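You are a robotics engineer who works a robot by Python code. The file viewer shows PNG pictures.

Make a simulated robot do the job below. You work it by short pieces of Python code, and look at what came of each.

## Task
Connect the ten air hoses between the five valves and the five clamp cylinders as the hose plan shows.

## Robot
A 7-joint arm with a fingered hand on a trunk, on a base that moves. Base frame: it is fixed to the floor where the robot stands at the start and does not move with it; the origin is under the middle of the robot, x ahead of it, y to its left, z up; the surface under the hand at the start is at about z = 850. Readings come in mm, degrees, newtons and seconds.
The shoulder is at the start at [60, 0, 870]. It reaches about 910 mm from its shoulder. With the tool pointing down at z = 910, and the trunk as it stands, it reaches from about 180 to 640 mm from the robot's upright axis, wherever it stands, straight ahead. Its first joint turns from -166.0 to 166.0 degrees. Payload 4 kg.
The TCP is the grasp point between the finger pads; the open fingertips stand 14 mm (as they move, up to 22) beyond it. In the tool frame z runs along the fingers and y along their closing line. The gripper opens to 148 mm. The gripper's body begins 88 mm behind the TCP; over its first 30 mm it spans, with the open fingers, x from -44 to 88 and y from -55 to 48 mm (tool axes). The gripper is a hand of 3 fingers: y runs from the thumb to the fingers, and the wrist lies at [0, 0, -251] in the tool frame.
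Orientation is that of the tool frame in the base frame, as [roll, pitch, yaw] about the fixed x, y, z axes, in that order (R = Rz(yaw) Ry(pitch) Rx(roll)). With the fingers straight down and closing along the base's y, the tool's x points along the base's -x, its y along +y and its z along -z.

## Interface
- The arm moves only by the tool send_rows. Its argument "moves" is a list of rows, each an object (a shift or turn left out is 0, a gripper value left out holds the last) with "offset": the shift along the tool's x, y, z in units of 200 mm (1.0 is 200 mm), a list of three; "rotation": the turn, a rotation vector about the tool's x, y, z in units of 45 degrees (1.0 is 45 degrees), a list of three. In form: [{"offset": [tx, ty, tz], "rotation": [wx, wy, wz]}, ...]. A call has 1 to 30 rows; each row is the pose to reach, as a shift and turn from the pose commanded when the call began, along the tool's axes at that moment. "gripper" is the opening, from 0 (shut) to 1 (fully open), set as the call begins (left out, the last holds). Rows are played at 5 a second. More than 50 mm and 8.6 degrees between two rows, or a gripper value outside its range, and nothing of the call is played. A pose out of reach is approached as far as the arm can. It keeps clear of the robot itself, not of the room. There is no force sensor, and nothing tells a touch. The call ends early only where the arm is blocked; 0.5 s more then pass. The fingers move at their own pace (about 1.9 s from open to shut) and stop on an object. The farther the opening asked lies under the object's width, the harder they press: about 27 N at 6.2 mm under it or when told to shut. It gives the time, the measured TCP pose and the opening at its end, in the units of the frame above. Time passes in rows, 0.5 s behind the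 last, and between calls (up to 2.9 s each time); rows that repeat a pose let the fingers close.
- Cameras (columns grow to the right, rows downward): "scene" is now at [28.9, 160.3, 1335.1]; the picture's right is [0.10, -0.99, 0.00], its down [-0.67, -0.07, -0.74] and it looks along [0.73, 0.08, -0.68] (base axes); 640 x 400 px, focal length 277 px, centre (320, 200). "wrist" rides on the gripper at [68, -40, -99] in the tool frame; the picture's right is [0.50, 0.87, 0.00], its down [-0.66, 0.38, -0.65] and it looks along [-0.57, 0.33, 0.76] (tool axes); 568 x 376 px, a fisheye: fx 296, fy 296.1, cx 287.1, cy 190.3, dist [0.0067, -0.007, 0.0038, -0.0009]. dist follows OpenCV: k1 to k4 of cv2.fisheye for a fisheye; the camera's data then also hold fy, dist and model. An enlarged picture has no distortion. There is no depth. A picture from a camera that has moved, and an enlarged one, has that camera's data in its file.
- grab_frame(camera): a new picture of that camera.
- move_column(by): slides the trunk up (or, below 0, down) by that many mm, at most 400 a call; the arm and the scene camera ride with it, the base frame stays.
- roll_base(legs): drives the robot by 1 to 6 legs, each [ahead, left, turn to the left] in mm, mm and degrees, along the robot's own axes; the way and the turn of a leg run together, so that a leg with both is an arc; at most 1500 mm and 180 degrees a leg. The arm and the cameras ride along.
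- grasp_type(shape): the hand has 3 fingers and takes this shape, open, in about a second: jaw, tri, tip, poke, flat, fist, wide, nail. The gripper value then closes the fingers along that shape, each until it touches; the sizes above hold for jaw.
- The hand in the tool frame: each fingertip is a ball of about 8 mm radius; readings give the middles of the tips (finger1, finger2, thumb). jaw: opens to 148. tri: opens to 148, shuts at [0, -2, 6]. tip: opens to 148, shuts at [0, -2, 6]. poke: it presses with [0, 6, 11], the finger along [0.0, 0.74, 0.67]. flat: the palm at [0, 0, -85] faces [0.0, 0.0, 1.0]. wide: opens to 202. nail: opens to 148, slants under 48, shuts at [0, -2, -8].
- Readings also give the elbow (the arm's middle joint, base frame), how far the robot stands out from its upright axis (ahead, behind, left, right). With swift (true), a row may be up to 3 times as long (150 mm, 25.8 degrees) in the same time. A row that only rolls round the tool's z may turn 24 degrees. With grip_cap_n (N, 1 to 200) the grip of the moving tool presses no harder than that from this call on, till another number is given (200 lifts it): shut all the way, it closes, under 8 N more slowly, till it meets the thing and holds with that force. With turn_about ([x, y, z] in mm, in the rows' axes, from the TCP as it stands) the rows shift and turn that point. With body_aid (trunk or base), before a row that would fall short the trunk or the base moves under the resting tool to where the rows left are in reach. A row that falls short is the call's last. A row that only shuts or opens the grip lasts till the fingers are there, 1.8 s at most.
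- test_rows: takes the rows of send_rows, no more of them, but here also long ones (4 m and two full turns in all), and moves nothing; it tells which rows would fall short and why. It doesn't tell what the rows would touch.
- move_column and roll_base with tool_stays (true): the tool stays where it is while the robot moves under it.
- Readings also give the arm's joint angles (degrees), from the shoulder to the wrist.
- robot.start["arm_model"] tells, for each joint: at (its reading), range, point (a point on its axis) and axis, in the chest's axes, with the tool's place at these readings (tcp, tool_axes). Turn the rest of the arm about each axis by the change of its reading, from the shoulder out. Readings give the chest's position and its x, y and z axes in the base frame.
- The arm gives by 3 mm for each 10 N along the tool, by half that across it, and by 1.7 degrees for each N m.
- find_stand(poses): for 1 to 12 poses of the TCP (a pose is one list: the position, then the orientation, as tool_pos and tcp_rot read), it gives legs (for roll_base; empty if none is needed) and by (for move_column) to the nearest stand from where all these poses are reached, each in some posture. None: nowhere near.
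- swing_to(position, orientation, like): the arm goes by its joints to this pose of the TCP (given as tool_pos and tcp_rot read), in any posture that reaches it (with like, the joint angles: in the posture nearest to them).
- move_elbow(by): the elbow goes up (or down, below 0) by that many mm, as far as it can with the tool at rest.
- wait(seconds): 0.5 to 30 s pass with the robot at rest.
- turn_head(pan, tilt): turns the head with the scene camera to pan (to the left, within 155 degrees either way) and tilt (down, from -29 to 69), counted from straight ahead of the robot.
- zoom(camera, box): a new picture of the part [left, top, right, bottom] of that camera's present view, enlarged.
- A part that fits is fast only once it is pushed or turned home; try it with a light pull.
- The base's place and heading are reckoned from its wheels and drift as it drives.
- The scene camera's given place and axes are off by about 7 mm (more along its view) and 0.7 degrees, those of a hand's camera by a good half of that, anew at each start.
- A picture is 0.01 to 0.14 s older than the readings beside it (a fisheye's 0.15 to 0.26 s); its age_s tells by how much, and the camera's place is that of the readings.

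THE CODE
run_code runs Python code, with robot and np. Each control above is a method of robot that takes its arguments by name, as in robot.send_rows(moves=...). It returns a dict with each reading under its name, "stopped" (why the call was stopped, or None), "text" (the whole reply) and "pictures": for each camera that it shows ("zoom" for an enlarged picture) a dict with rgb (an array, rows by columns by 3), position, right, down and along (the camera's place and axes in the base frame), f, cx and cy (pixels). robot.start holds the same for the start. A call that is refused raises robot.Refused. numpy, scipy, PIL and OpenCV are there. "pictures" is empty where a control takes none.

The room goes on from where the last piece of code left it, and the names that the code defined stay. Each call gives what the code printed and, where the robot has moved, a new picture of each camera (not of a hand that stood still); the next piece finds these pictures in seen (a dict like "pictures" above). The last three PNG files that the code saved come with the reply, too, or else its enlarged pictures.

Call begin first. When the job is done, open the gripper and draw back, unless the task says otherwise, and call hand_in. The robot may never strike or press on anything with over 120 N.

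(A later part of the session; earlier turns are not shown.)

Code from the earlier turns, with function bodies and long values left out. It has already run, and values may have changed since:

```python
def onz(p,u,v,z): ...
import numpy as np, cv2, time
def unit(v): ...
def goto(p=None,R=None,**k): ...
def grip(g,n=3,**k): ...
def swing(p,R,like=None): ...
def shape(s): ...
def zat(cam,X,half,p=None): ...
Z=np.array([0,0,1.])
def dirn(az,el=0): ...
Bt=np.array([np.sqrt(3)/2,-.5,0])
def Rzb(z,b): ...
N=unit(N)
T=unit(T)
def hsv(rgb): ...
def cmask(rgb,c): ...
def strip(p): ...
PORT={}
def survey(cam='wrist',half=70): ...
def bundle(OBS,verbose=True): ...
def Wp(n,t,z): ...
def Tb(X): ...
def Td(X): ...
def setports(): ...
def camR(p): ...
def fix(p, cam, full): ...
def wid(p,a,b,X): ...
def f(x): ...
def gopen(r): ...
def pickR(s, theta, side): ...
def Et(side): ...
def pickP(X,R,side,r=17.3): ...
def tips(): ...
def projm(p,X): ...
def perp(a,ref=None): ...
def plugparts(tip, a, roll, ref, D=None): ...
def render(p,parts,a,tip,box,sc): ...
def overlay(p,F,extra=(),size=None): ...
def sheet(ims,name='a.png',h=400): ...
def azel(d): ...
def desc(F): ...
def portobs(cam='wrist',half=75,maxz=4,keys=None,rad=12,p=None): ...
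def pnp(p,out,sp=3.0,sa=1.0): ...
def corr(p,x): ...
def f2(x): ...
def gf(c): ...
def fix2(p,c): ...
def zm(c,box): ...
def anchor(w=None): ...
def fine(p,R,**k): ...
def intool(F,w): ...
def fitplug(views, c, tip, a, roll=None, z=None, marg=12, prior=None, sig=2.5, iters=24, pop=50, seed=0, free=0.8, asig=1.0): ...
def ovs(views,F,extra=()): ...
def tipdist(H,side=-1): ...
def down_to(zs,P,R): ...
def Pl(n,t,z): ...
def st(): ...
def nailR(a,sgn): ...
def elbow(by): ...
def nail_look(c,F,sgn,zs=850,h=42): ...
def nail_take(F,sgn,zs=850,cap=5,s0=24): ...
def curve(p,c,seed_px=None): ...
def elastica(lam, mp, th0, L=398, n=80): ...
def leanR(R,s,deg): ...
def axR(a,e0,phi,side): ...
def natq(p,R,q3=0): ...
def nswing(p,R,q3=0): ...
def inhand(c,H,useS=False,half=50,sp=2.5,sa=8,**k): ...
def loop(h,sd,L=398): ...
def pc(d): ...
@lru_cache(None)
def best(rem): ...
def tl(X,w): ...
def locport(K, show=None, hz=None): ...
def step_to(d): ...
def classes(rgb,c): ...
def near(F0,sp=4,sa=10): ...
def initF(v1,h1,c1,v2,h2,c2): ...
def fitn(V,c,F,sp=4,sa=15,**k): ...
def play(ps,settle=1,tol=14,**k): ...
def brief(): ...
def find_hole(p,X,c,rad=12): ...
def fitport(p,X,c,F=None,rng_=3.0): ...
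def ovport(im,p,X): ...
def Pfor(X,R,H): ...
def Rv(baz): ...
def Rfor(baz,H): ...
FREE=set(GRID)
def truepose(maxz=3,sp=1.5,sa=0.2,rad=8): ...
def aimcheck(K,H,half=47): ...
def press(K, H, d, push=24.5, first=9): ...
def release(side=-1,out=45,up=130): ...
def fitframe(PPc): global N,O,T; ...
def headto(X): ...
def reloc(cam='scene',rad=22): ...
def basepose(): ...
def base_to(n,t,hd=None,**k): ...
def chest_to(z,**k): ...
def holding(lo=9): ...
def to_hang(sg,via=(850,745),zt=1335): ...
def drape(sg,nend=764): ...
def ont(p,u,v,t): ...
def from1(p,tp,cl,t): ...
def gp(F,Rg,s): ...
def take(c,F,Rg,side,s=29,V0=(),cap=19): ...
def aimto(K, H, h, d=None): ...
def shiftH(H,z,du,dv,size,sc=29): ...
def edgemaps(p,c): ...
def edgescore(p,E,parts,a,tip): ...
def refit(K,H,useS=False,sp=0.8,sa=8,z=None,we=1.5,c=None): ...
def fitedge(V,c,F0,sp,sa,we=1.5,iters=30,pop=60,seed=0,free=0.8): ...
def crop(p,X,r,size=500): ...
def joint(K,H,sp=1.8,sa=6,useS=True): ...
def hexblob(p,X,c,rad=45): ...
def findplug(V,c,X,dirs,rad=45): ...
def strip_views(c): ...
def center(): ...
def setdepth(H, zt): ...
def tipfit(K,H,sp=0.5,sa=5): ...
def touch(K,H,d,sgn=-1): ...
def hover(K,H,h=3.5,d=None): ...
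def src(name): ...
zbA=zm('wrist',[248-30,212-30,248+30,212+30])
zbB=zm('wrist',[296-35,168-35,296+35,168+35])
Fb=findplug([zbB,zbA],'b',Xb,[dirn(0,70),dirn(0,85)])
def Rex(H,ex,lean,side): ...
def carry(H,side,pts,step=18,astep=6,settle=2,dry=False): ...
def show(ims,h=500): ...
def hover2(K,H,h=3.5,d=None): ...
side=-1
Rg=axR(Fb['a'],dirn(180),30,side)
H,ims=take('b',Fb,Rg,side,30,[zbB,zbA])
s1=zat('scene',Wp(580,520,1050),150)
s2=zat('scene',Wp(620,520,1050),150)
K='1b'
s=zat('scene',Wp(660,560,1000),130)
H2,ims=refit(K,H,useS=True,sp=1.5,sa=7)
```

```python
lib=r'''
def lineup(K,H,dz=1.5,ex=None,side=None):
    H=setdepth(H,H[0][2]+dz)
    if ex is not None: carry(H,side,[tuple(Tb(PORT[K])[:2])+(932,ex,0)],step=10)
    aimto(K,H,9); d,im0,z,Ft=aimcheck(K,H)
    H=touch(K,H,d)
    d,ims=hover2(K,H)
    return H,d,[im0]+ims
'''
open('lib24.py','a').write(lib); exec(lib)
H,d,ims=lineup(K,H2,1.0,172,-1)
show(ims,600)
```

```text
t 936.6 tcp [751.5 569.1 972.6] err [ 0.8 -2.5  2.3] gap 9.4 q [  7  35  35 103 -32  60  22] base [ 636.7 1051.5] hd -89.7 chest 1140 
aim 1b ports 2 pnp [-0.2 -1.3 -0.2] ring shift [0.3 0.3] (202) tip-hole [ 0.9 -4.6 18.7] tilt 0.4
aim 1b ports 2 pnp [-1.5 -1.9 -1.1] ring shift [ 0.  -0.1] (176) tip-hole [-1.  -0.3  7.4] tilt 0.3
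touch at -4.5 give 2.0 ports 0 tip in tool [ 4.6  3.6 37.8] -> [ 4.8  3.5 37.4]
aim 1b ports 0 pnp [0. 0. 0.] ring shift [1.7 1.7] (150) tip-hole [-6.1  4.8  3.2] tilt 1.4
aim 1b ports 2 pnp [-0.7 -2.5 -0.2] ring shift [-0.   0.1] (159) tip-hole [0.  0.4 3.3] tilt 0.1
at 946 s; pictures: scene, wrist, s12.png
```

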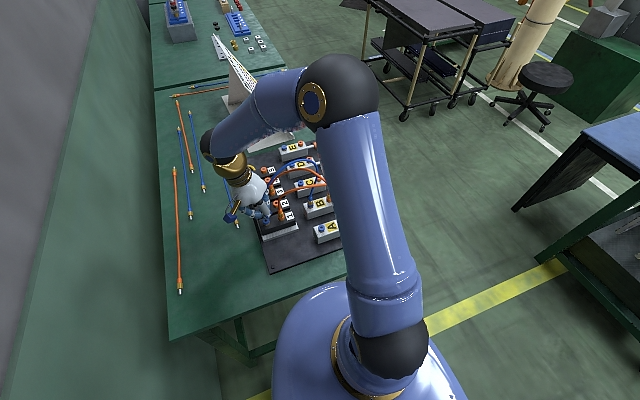

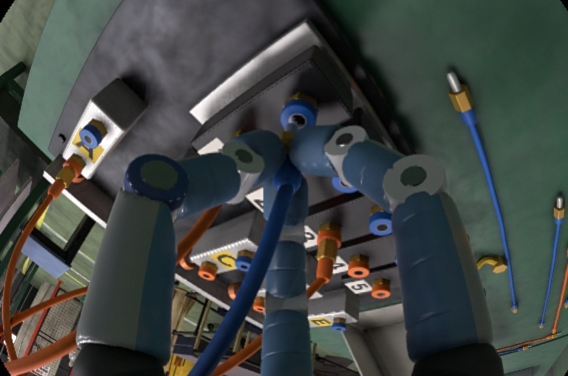

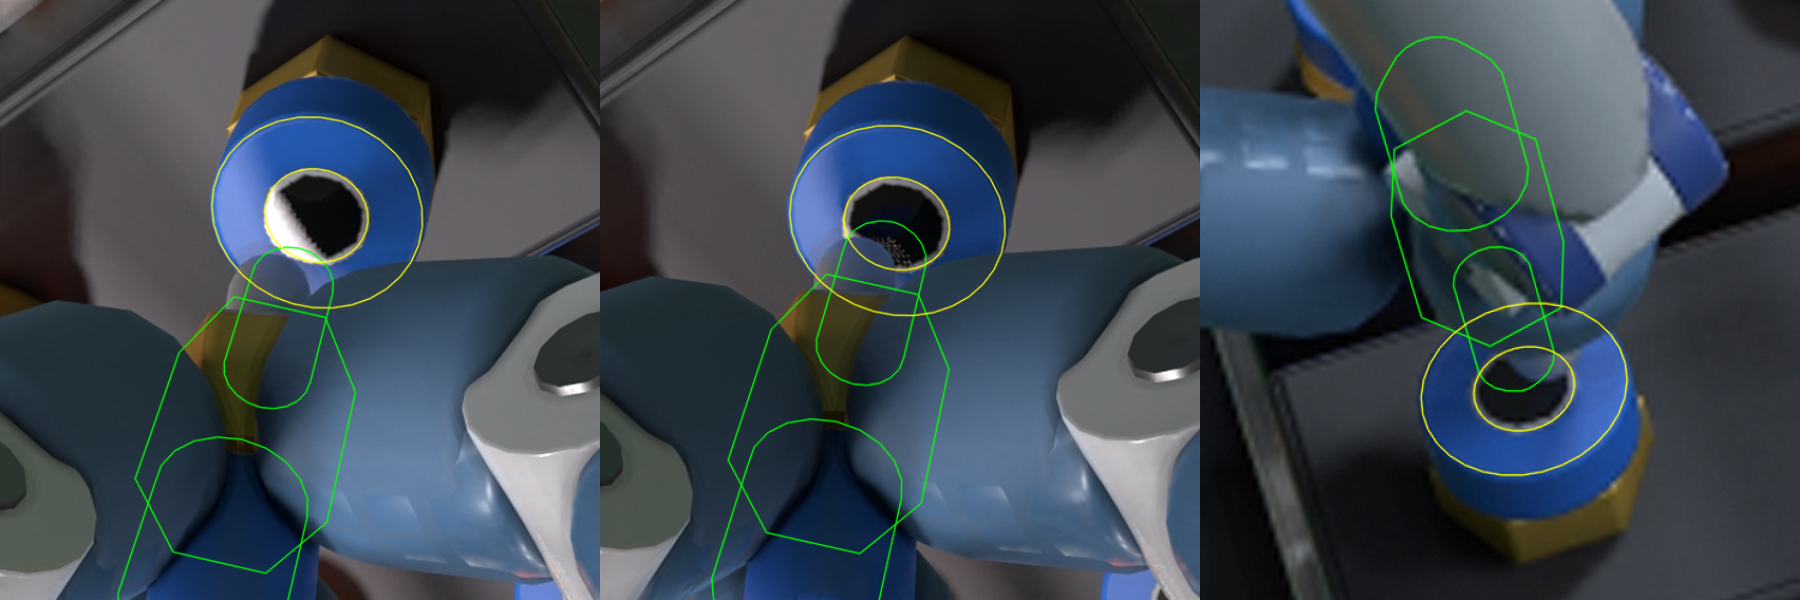

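```python
H2,ims0=tipfit(K,H,sp=1.0,sa=7); H=H2
d,ims=hover2(K,H)
H,ims1=tipfit(K,H,sp=0.5,sa=4)
d,im,z,Ft=aimcheck(K,H)
show(ims0+ims+[im],600)
```

```text
refit tip [ 2.3  1.6 37.1] moved [-2.5 -1.9 -0.4] turn 6.8 phi 4.5 score 108
aim 1b ports 2 pnp [-0.7 -2.5 -0.3] ring shift [-0.   0.1] (165) tip-hole [-3.1  1.   3.9] tilt 5.7
aim 1b ports 1 pnp [-0.2 -0.5  0.7] ring shift [0.3 1.1] (184) tip-hole [ 1.2 -0.2  5.5] tilt 0.3
refit tip [ 2.6  2.  37.1] moved [ 0.5  0.2 -0.3] turn 1.6 phi 6.3 score 79
aim 1b ports 1 pnp [-0.2 -0.5  0.7] ring shift [0.2 1.2] (182) tip-hole [ 1.7 -0.5  5.4] tilt 1.0
at 947 s; pictures: scene, wrist, s13.png
```

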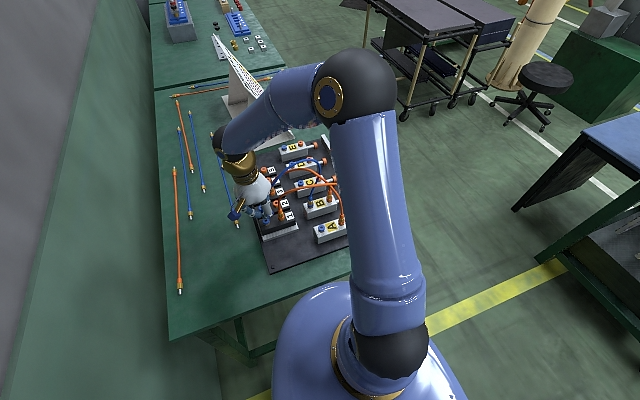

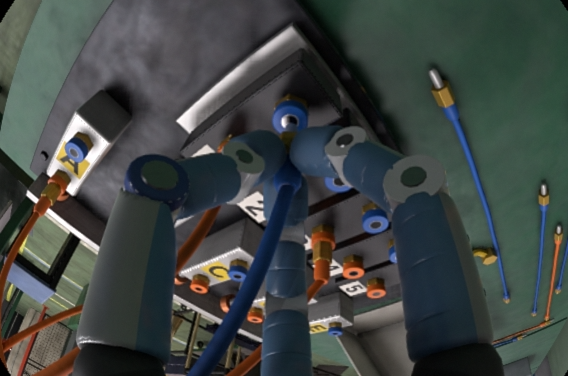

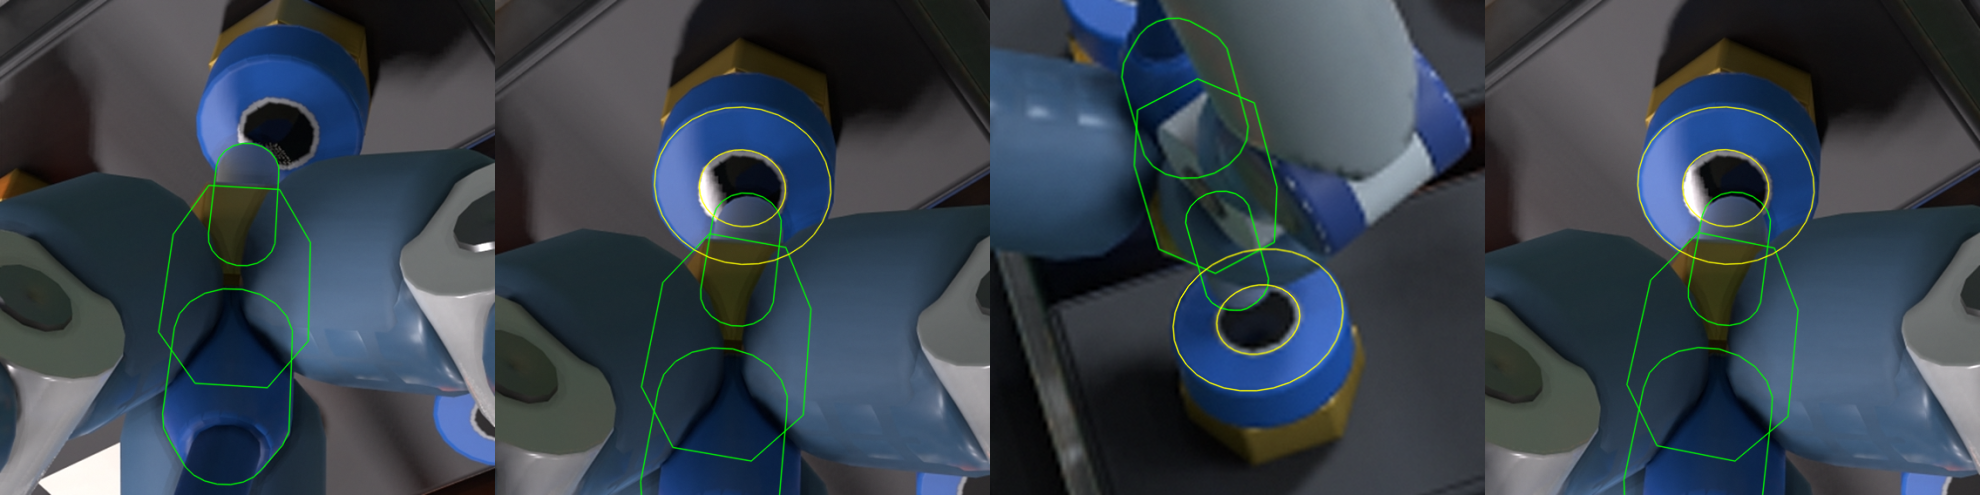

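```python
d=1.3*N-0.1*T+4.9*Z
ok,im=press(K,H,d); print(ok)
show(im+[zat('scene',PORT[K]+20*Z,30)])
```

```text
cmd 5 reached 3.9 lateral [ 0.9 -0.1] gap 9.2
  cmd 12 reached 7.7 lateral [0.  0.4] gap 9.6
  cmd 18 reached 13.9 lateral [-0.   0.1] gap 9.9
  cmd 24 reached 16.0 lateral [0.5 1.3] gap 9.8
  cmd 10 reached 13.9 lateral [ 0.6 -0.1] gap 8.4
True
at 956 s; pictures: scene, wrist, s14.png
```

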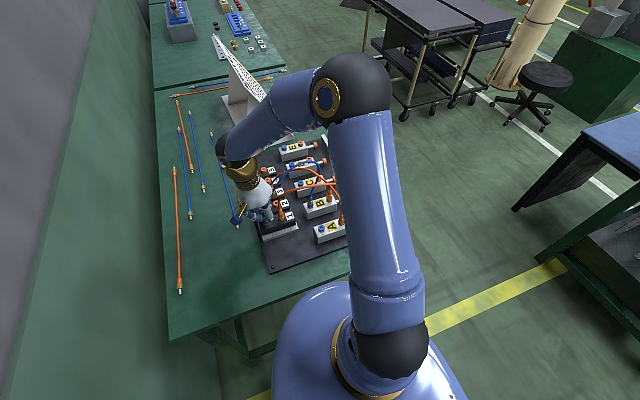

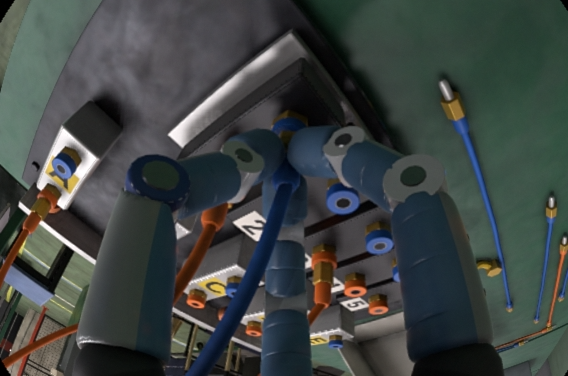

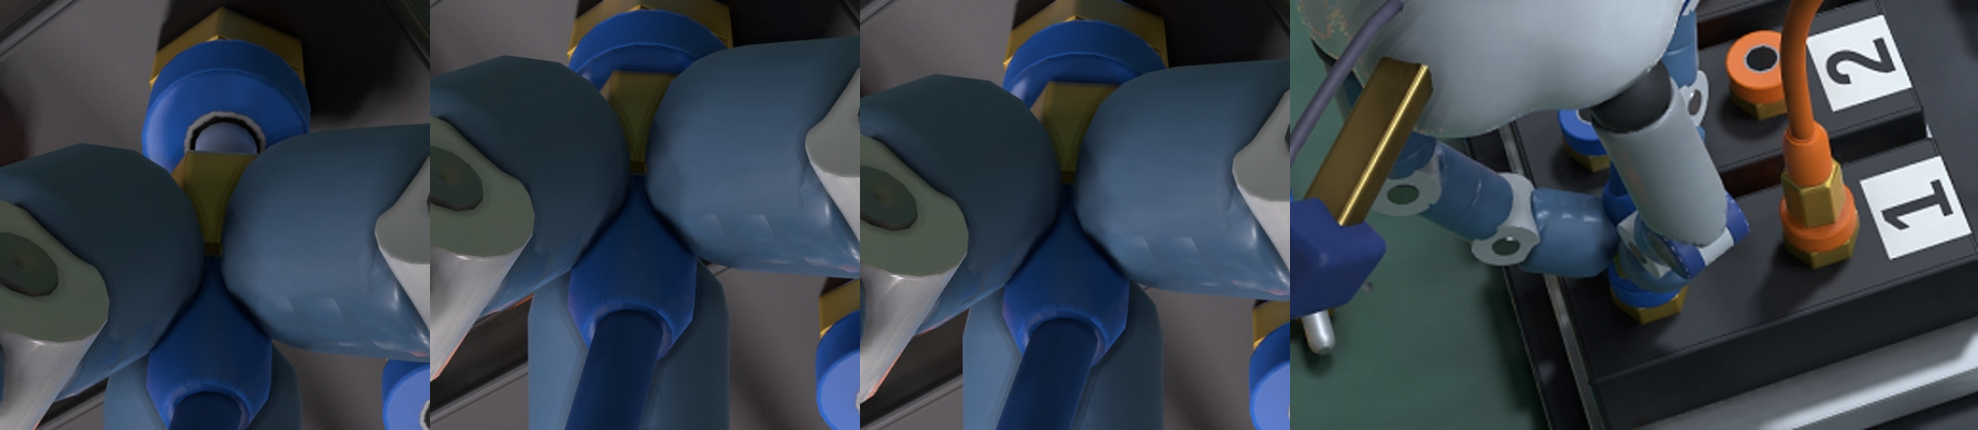

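```python
FREE.discard('1b')
release(-1,out=60,up=170)
w1=gf('wrist')
goto(Wp(880,620,1150),Rv(20),settle=2); w2=anchor()
s=zat('scene',Wp(640,520,980),130); z=zat('scene',PORT['1b']+15*Z,25)
show([s,z],600); show([w1,w2],600)
```

```text
at 965 s; pictures: scene, wrist, s15.png, s16.png
```

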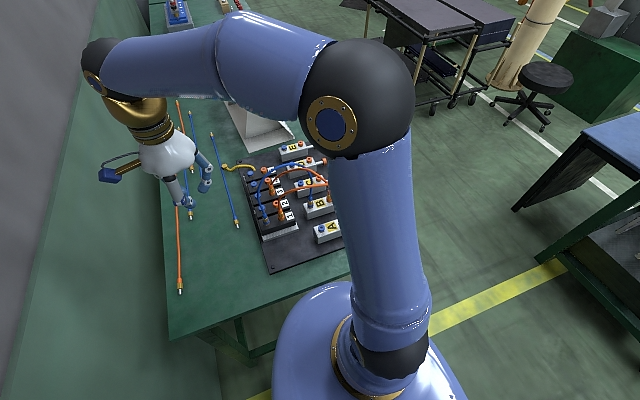

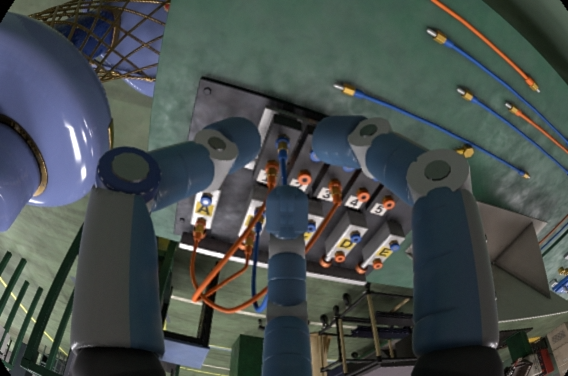

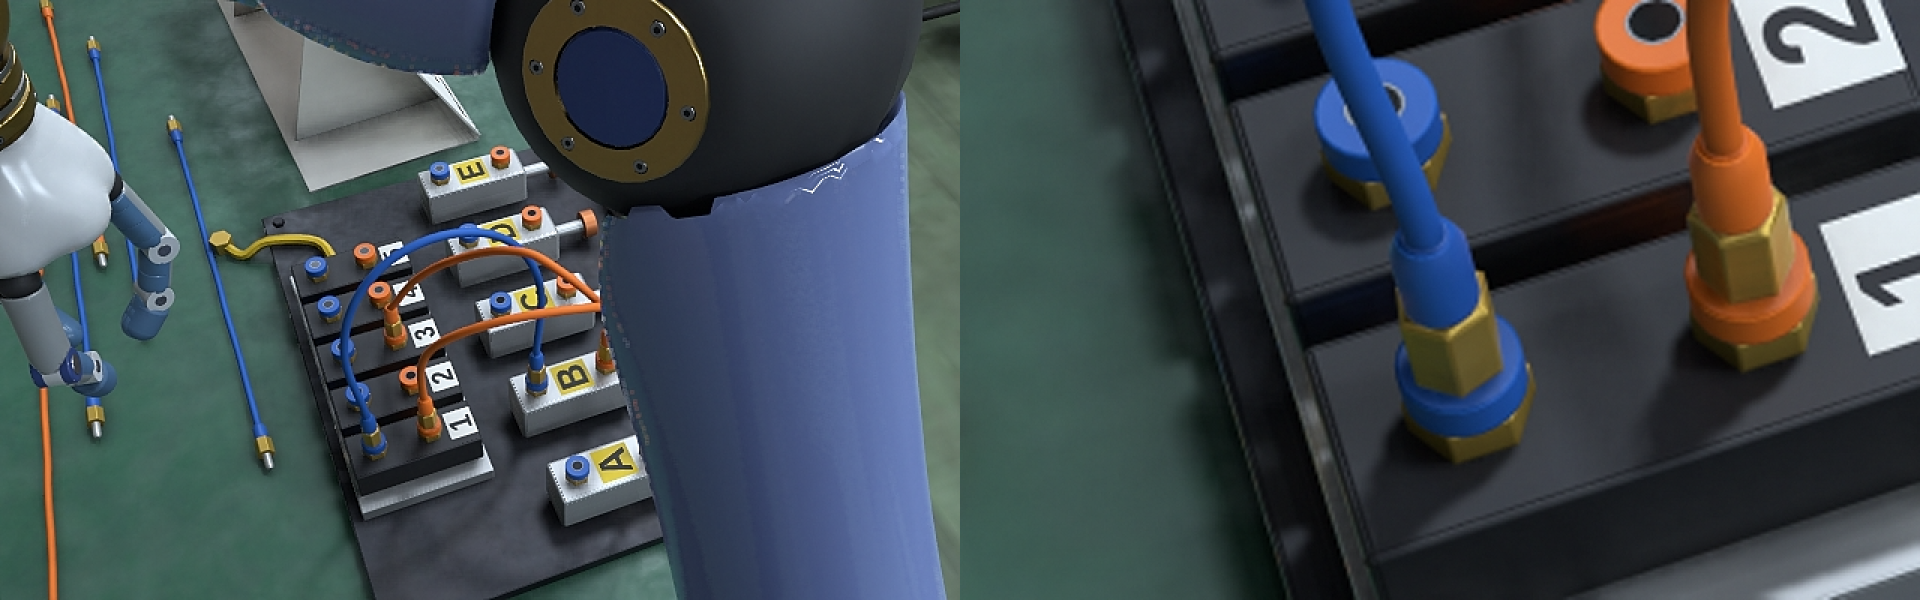

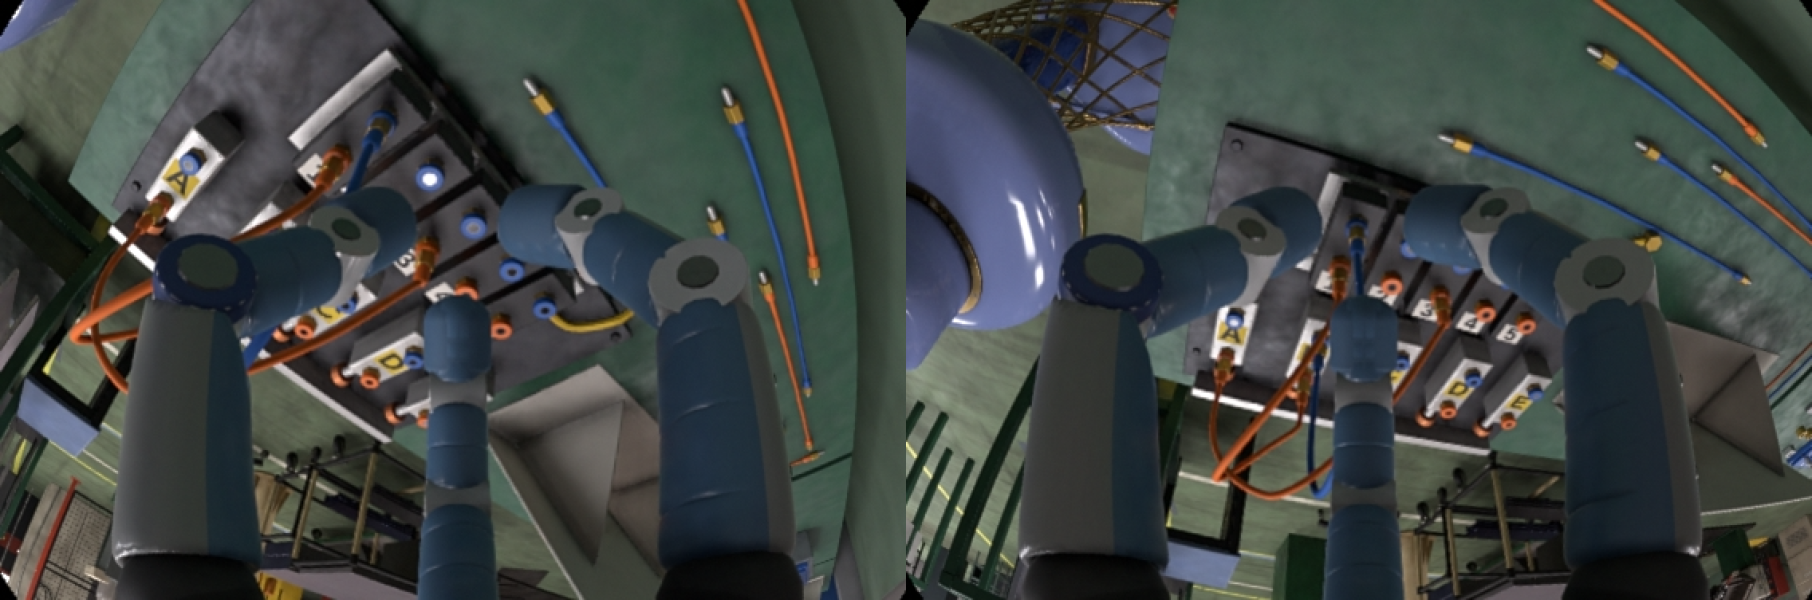

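```python
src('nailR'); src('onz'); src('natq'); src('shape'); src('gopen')
s=gf('scene')
def flatF(p,tp,cl,z=856.7):
    A_,B_=onz(p,*tp,z),onz(p,*cl,z); print('flat',Tb(A_),azel(B_-A_),'len %.1f'%np.linalg.norm(B_-A_)); return dict(tip=A_,a=unit(B_-A_))
F=flatF(w2,(334,86),(372,98))
sg=-1; Rn=nailR(F['a'],sg); print(azel(Rn@Bt),azel(Rn[:,2]))
shape('nail'); grip(gopen(22),grip_cap_n=5)
X=F['tip']+23*F['a']
nswing(X+160*Z+22*Rn@Bt,Rn)
F,im=nail_look('b',F,sg,h=50)
show([im])
```

```text
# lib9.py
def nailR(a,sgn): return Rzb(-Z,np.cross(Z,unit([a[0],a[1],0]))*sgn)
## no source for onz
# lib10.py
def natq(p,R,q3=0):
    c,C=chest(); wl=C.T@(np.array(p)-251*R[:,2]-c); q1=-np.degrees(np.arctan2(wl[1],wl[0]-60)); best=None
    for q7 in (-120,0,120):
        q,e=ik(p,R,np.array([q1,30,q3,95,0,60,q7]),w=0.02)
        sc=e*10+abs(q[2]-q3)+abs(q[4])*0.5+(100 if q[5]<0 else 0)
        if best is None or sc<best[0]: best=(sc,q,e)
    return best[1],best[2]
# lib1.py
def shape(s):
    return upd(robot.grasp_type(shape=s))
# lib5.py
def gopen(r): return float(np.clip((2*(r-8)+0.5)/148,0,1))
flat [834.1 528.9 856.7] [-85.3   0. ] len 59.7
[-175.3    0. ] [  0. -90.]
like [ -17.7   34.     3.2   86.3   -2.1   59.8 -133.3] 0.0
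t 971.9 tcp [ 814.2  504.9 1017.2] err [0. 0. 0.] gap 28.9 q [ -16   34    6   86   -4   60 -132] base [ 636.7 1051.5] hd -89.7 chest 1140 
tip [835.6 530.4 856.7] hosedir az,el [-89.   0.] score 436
at 973 s; pictures: scene, wrist, s17.png
```

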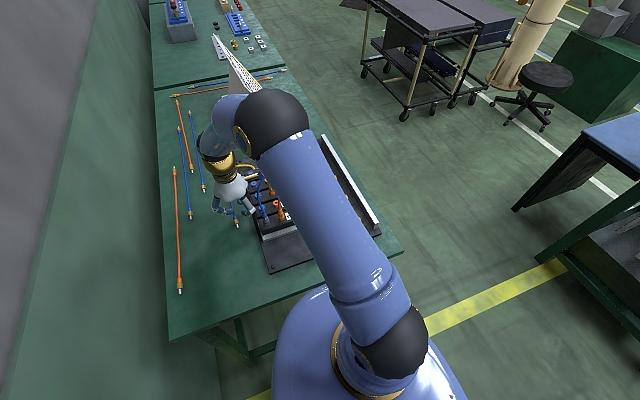

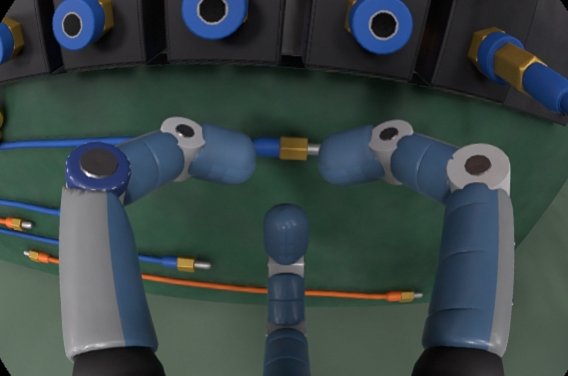

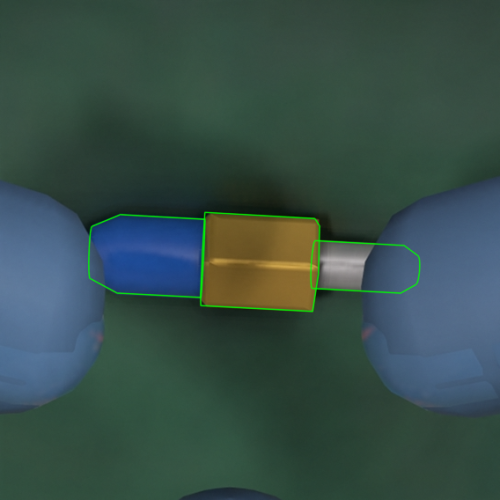

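```python
ok,im=nail_take(F,sg); holding(); grip(0,3,grip_cap_n=9)
to_hang(sg)
s1=gf('scene')
drape(sg)
show([im,s1])
```

```text
gap 29.3 r [21.9 23.  22.5] z [-8.8 -9.  -8.1] tcp [830.1 506.8 849.1] err [-0.9  0.5  1.1]
gap 14.3 r [12.7 16.7 14.5] z [-9.5 -8.6 -8.9] tcp [830.3 506.4 871.5] err [-0.6  0.1 -0.5]
t 998.9 tcp [ 416.9  744.5 1259. ] err [ 1.9  2.5 -1. ] gap 13.6 q [ -9  -8 -45  96  -6  89 -96] base [ 636.7 1051.5] hd -89.7 chest 1139
at 1014 s; pictures: scene, wrist, s18.png
```

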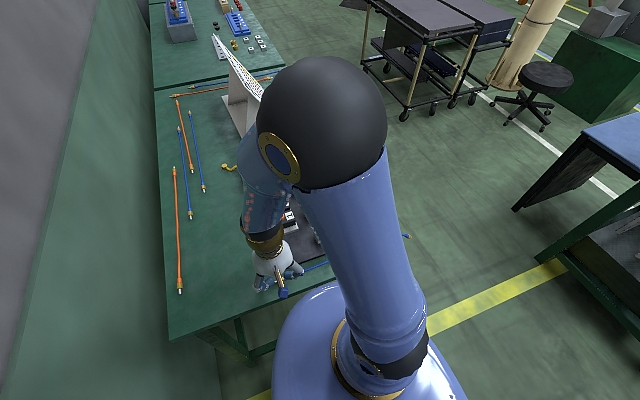

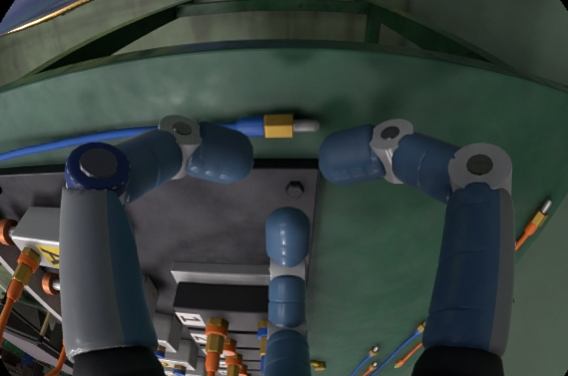

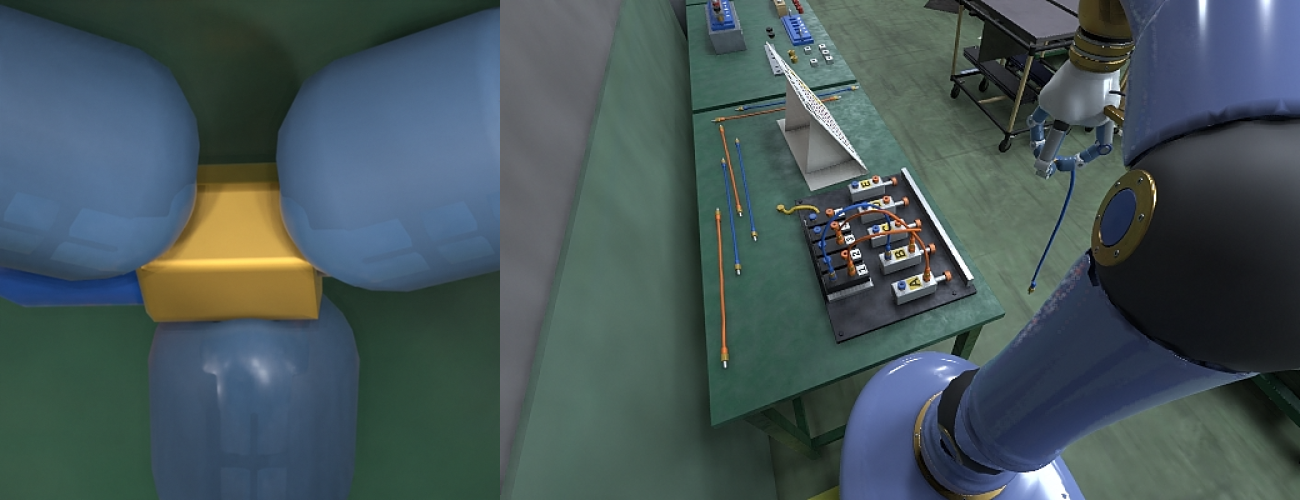

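```python
F,V=strip_views('b')
show(ovs(V,F))
```

```text
like [ 54.3   9.3   6.2 112.5  -8.   52.5 106.4] 0.0
t 1030.9 tcp [315.5 735.3 949.2] err [0. 0. 0.] gap 53.5 q [ 53   9   4 112  -8  53 106] base [ 636.7 1051.5] hd -89.7 chest 1011 
hex at [333.1 727.2 806.2] [2.04, 2.04]
tip [321.4 726.1 790.3] hosedir az,el [ 1.1 46.6] score 865
at 1032 s; pictures: scene, wrist, s19.png
```

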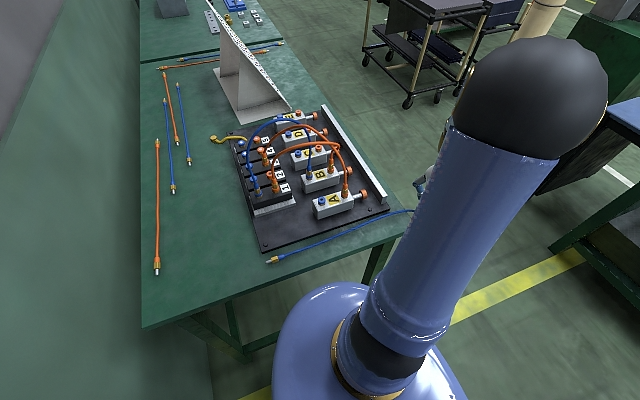

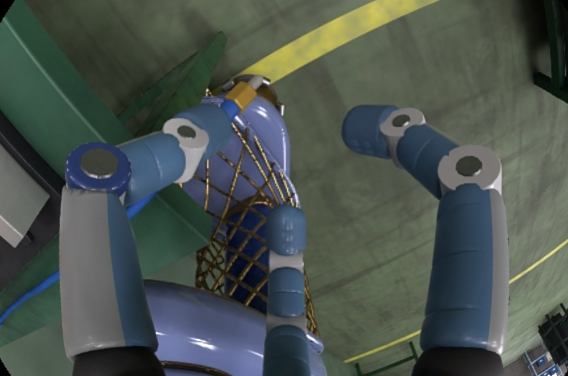

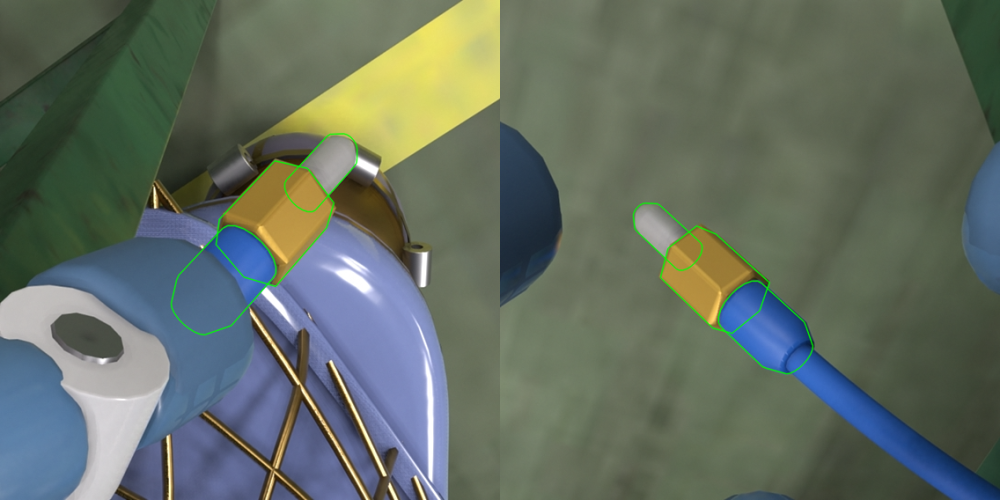

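```python
side=1
Rg=axR(F['a'],dirn(180)+Z,32,side); print(azel(Rg@Bt),azel(-Rg[:,2]))
goto(Wp(310,740,950))
nswing(Wp(310,730,950),Rg,q3=15)
G=gp(F,Rg,31); E=Rg@Et(side)
grip(gopen(20),2,grip_cap_n=8)
goto(G+25*E-30*Rg[:,2],Rg,step=15)
H,ims=take('b',F,Rg,side,31,V)
brief(); show(ims)
```

```text
[120.    5.2] [ 3.3 78.6]
like [  55.1    8.6    8.3  114.   -11.3   49.2 -130.6] 0.0
t 1037.0 tcp [309.6 729.6 950.6] err [0. 0. 0.] gap 53.5 q [  58    9   12  114  -12   50 -130] base [ 636.7 1051.5] hd -89.7 chest 1011 
tip [320.8 726.  789.5] hosedir az,el [ 1.2 46.6] score 1302
gap 25.3 r [19.8 19.3 19.9] z [4.6 5.5 5.3] tcp [345.5 726.9 818.2] err [1.2 0.3 0.5]
gap 10.2 r [12.1 10.6  7. ] z [4.7 5.6 3.3] tcp [345.4 726.9 817.9] err [1.2 0.3 0.2]
tip [331.4 728.6 784.7] hosedir az,el [-2.  60.9] score 201 | in tool [ 2.  -7.3 35.3] [-0.024, 0.308, -0.951] phi 18.0
s [33.  32.5 30.6] up [-3.1 -3.   9.6] lat [  9.4 -10.3  -1.4] d [ 9.9 10.8  9.7]
t 1046.5 tcp [345.  727.3 818.1] err [0.7 0.8 0.4] gap 10.2 q [  47   20    4  126  -21   27 -116] base [ 636.7 1051.5] hd -89.7 chest 1011
at 1047 s; pictures: scene, wrist, s20.png
```

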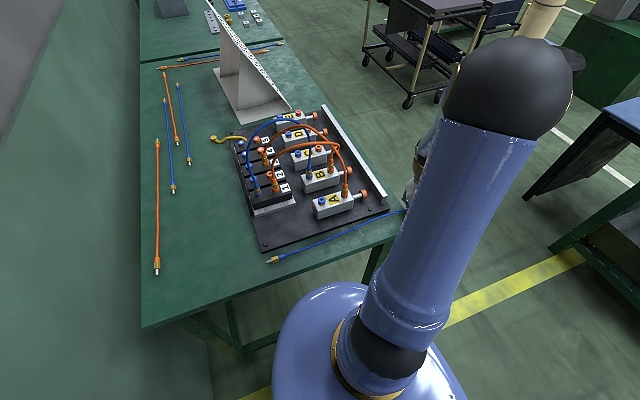

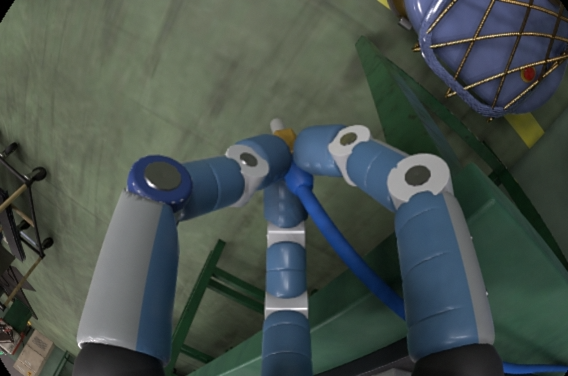

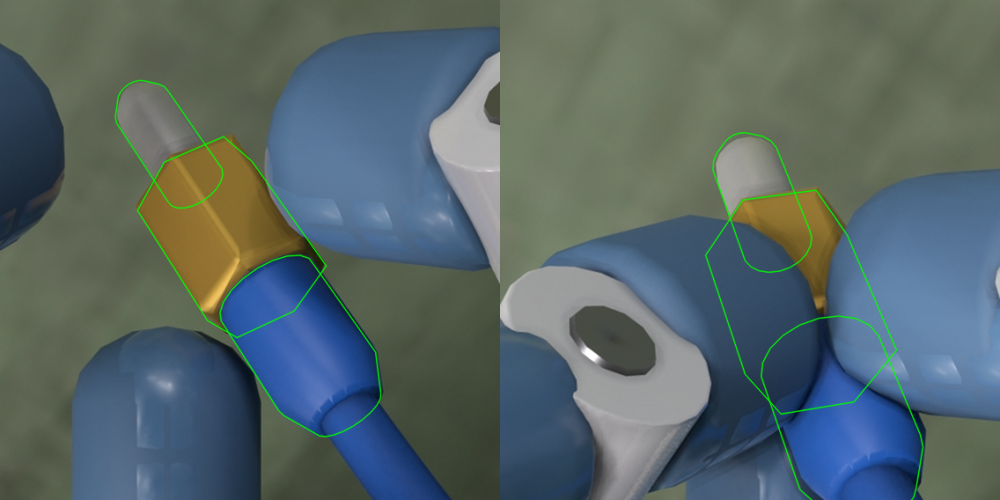

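```python
carry(H,1,[(335,730,870,0,25),(380,738,1020,0,15)])
chest_to(1140,tool_stays=True)
carry(H,1,[(430,742,1220,0,10),(330,730,1230,-65,10),(320,680,1220,-130,10),(340,600,1200,-195,10)],settle=4)
s1=gf('scene'); w1=gf('wrist')
carry(H,1,[(370,520,1020,-195,5)],settle=3)
show([s1,w1])
```

```text
t 1050.0 tcp [ 382.9  735.  1056.3] err [-2.6 -1.9  0.6] gap 9.9 q [  56    1    8  102    3   78 -138] base [ 636.7 1051.5] hd -89.7 chest 1011 
t 1063.8 tcp [ 341.3  603.2 1238.1] err [3.3 1.5 2. ] gap 9.3 q [34 22  1 66 -8 91 72] base [ 636.7 1051.5] hd -89.7 chest 1138 
t 1068.4 tcp [ 373.4  521.5 1056.9] err [2.4 0.6 0.8] gap 9.3 q [ 24  34   1  79 -15  67  88] base [ 636.7 1051.5] hd -89.7 chest 1138
at 1069 s; pictures: scene, wrist, s21.png
```

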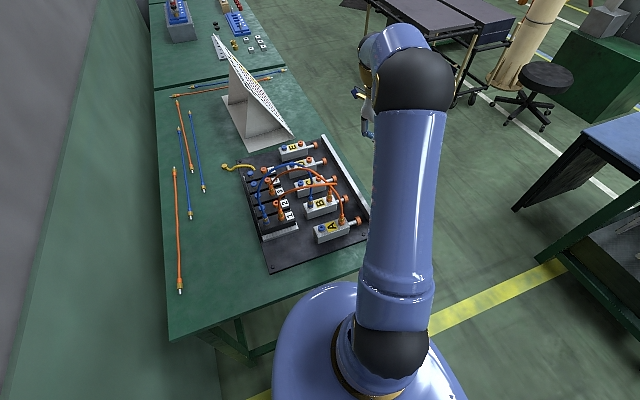

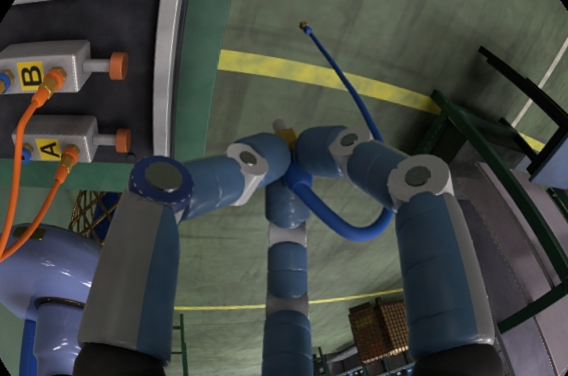

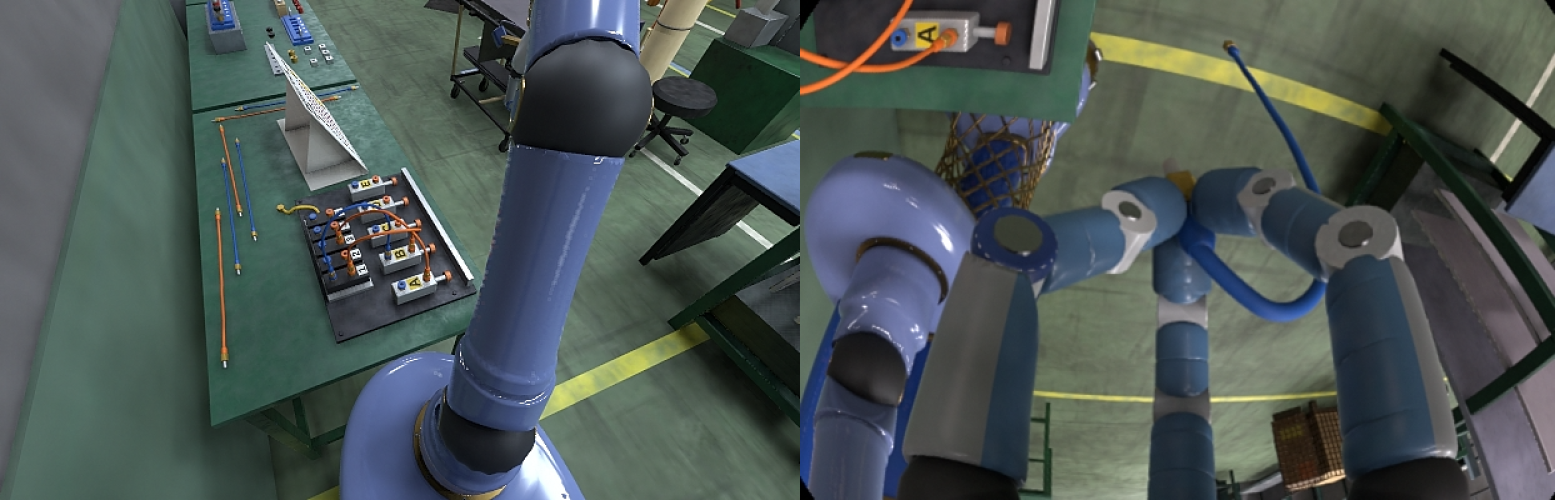

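```python
K='Cb'
carry(H,1,[(420,505,960,-195,5),(540,478,955,-195,3),(609.8,472.3,952,-195,0)],step=14)
s=zat('scene',Wp(560,500,980),130)
H2,ims=refit(K,H,useS=True,sp=1.5,sa=7)
show([s]+ims,500)
```

```text
t 1075.8 tcp [615.2 474.  988. ] err [1.4 1.6 0.1] gap 9.7 q [ -4  41   1  81 -19  67 119] base [ 636.7 1051.5] hd -89.7 chest 1138 
refit tip [ 3.1 -6.8 33. ] moved [ 1.   0.5 -2.3] turn 0.5 phi 17.7 score 120
at 1078 s; pictures: scene, wrist, s22.png
```

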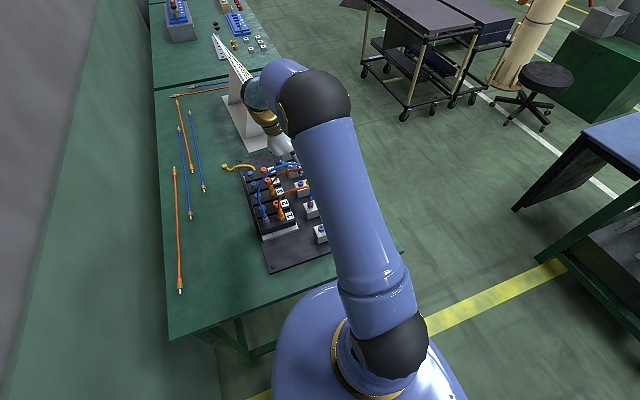

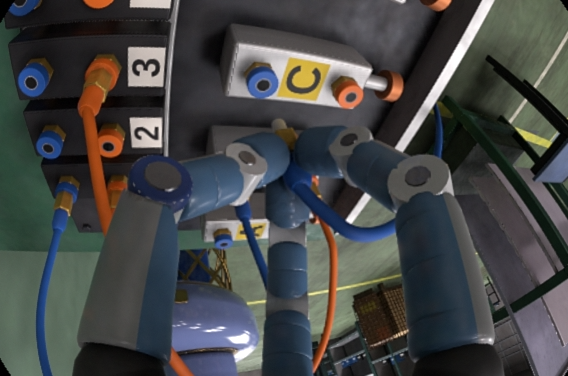

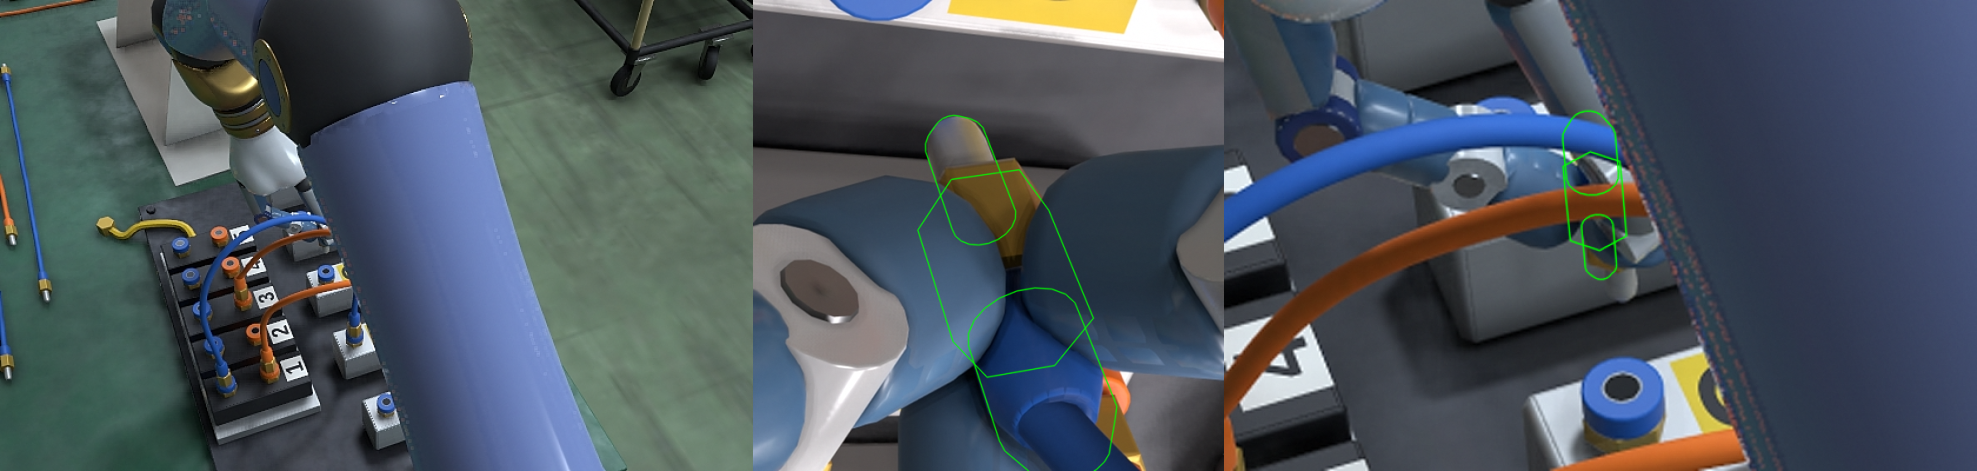

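```python
H,d,ims=lineup(K,H2,4.5,-195,1)
H3,ims1=tipfit(K,H,sp=0.7,sa=5)
show(ims+ims1,600)
```

```text
t 1079.4 tcp [612.2 472.5 970.7] err [0.8 0.8 0.8] gap 9.8 q [  0  41   4  83 -15  62 115] base [ 636.7 1051.5] hd -89.7 chest 1138 
aim Cb ports 2 pnp [ 0.2 -1.9 -0.6] ring shift [-0.1  0.1] (234) tip-hole [ 1.2 -1.8 16.3] tilt 0.4
aim Cb ports 1 pnp [-0.6 -0.3 -0.5] ring shift [-0.3  1.6] (211) tip-hole [0.1 1.2 7.2] tilt 0.2
touch at -4.5 give 4.0 ports 1 tip in tool [ 0.9 -5.7 37.5] -> [ 0.3 -5.4 38.9]
aim Cb ports 2 pnp [-0.6 -2.1 -0.3] ring shift [-0.2  0.1] (198) tip-hole [5.4 2.  4.4] tilt 2.0
aim Cb ports 1 pnp [-0.7 -0.5 -0.7] ring shift [-0.2  1.8] (189) tip-hole [ 0.6 -0.6  2.2] tilt 0.1
refit tip [ 0.6 -4.8 38.4] moved [ 0.3  0.6 -0.5] turn 1.5 phi 11.5 score 163
at 1089 s; pictures: scene, wrist, s23.png
```

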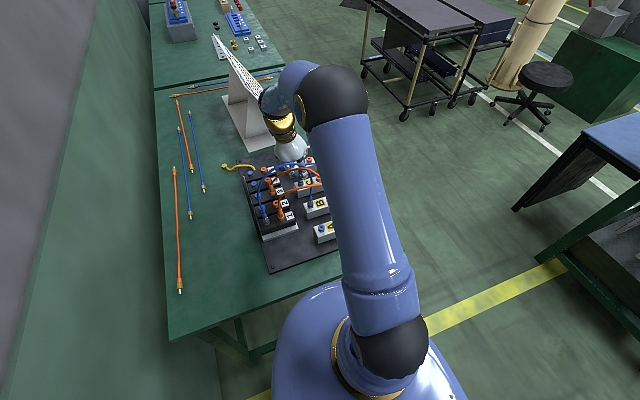

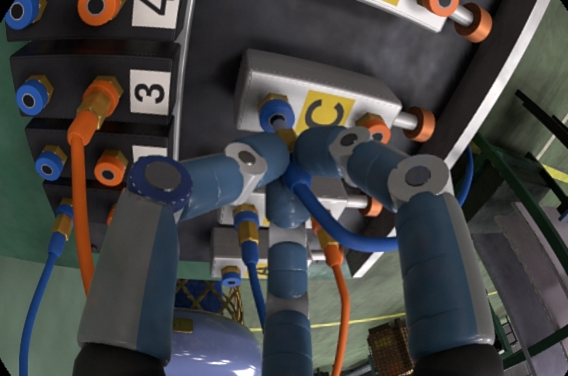

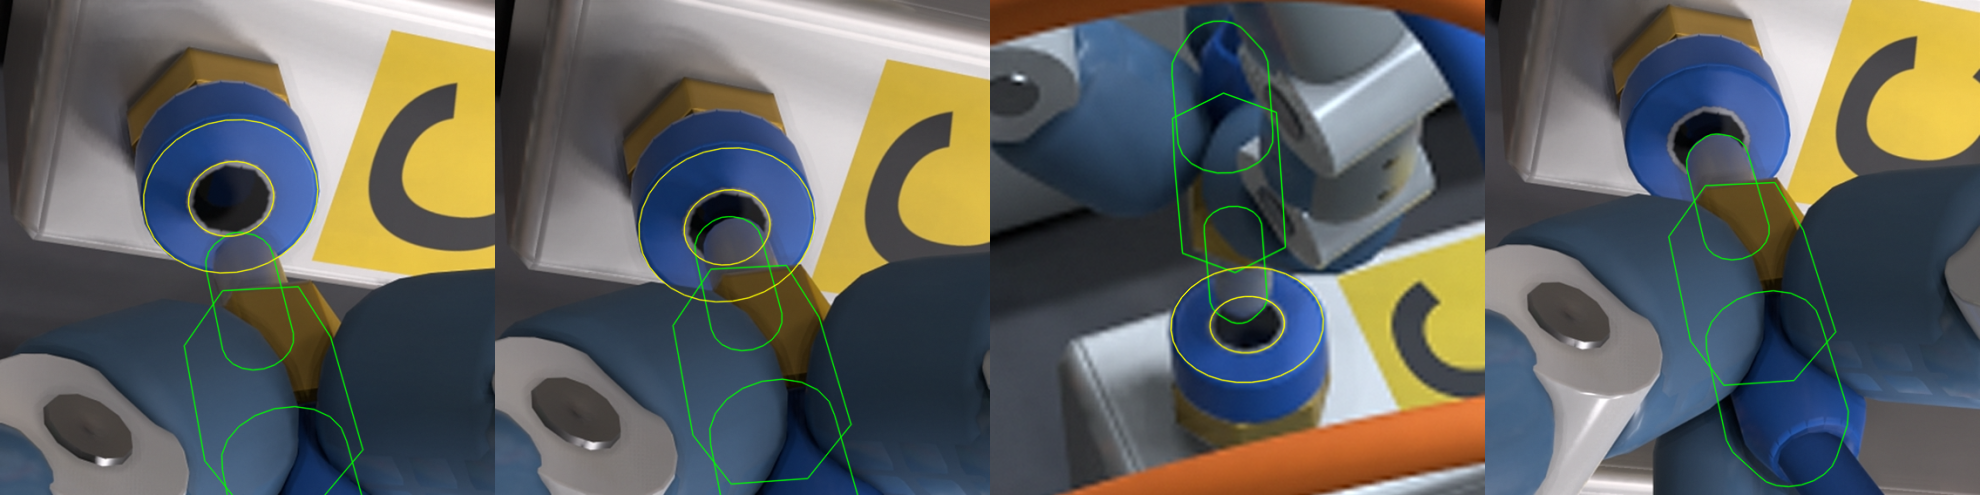

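```python
H=H3; d=aimcheck(K,H)[0]
ok,im=press(K,H,d+0.3*Z); print(ok)
show(im+[zat('scene',PORT[K]+20*Z,30)])
```

```text
aim Cb ports 1 pnp [-0.7 -0.5 -0.7] ring shift [-0.2  1.8] (193) tip-hole [-0.1 -0.5  2.4] tilt 1.2
  cmd 5 reached 3.2 lateral [-0.8 -0.7] gap 10.4
  cmd 12 reached 8.9 lateral [-0.  -1.5] gap 10.3
  cmd 18 reached 10.8 lateral [ 0.3 -0.6] gap 11.1
  cmd 24 reached 17.6 lateral [ 1.1 -0.6] gap 12.2
  cmd 10 reached 11.4 lateral [0.1 0.5] gap 10.2
False
at 1099 s; pictures: scene, wrist, s24.png
```

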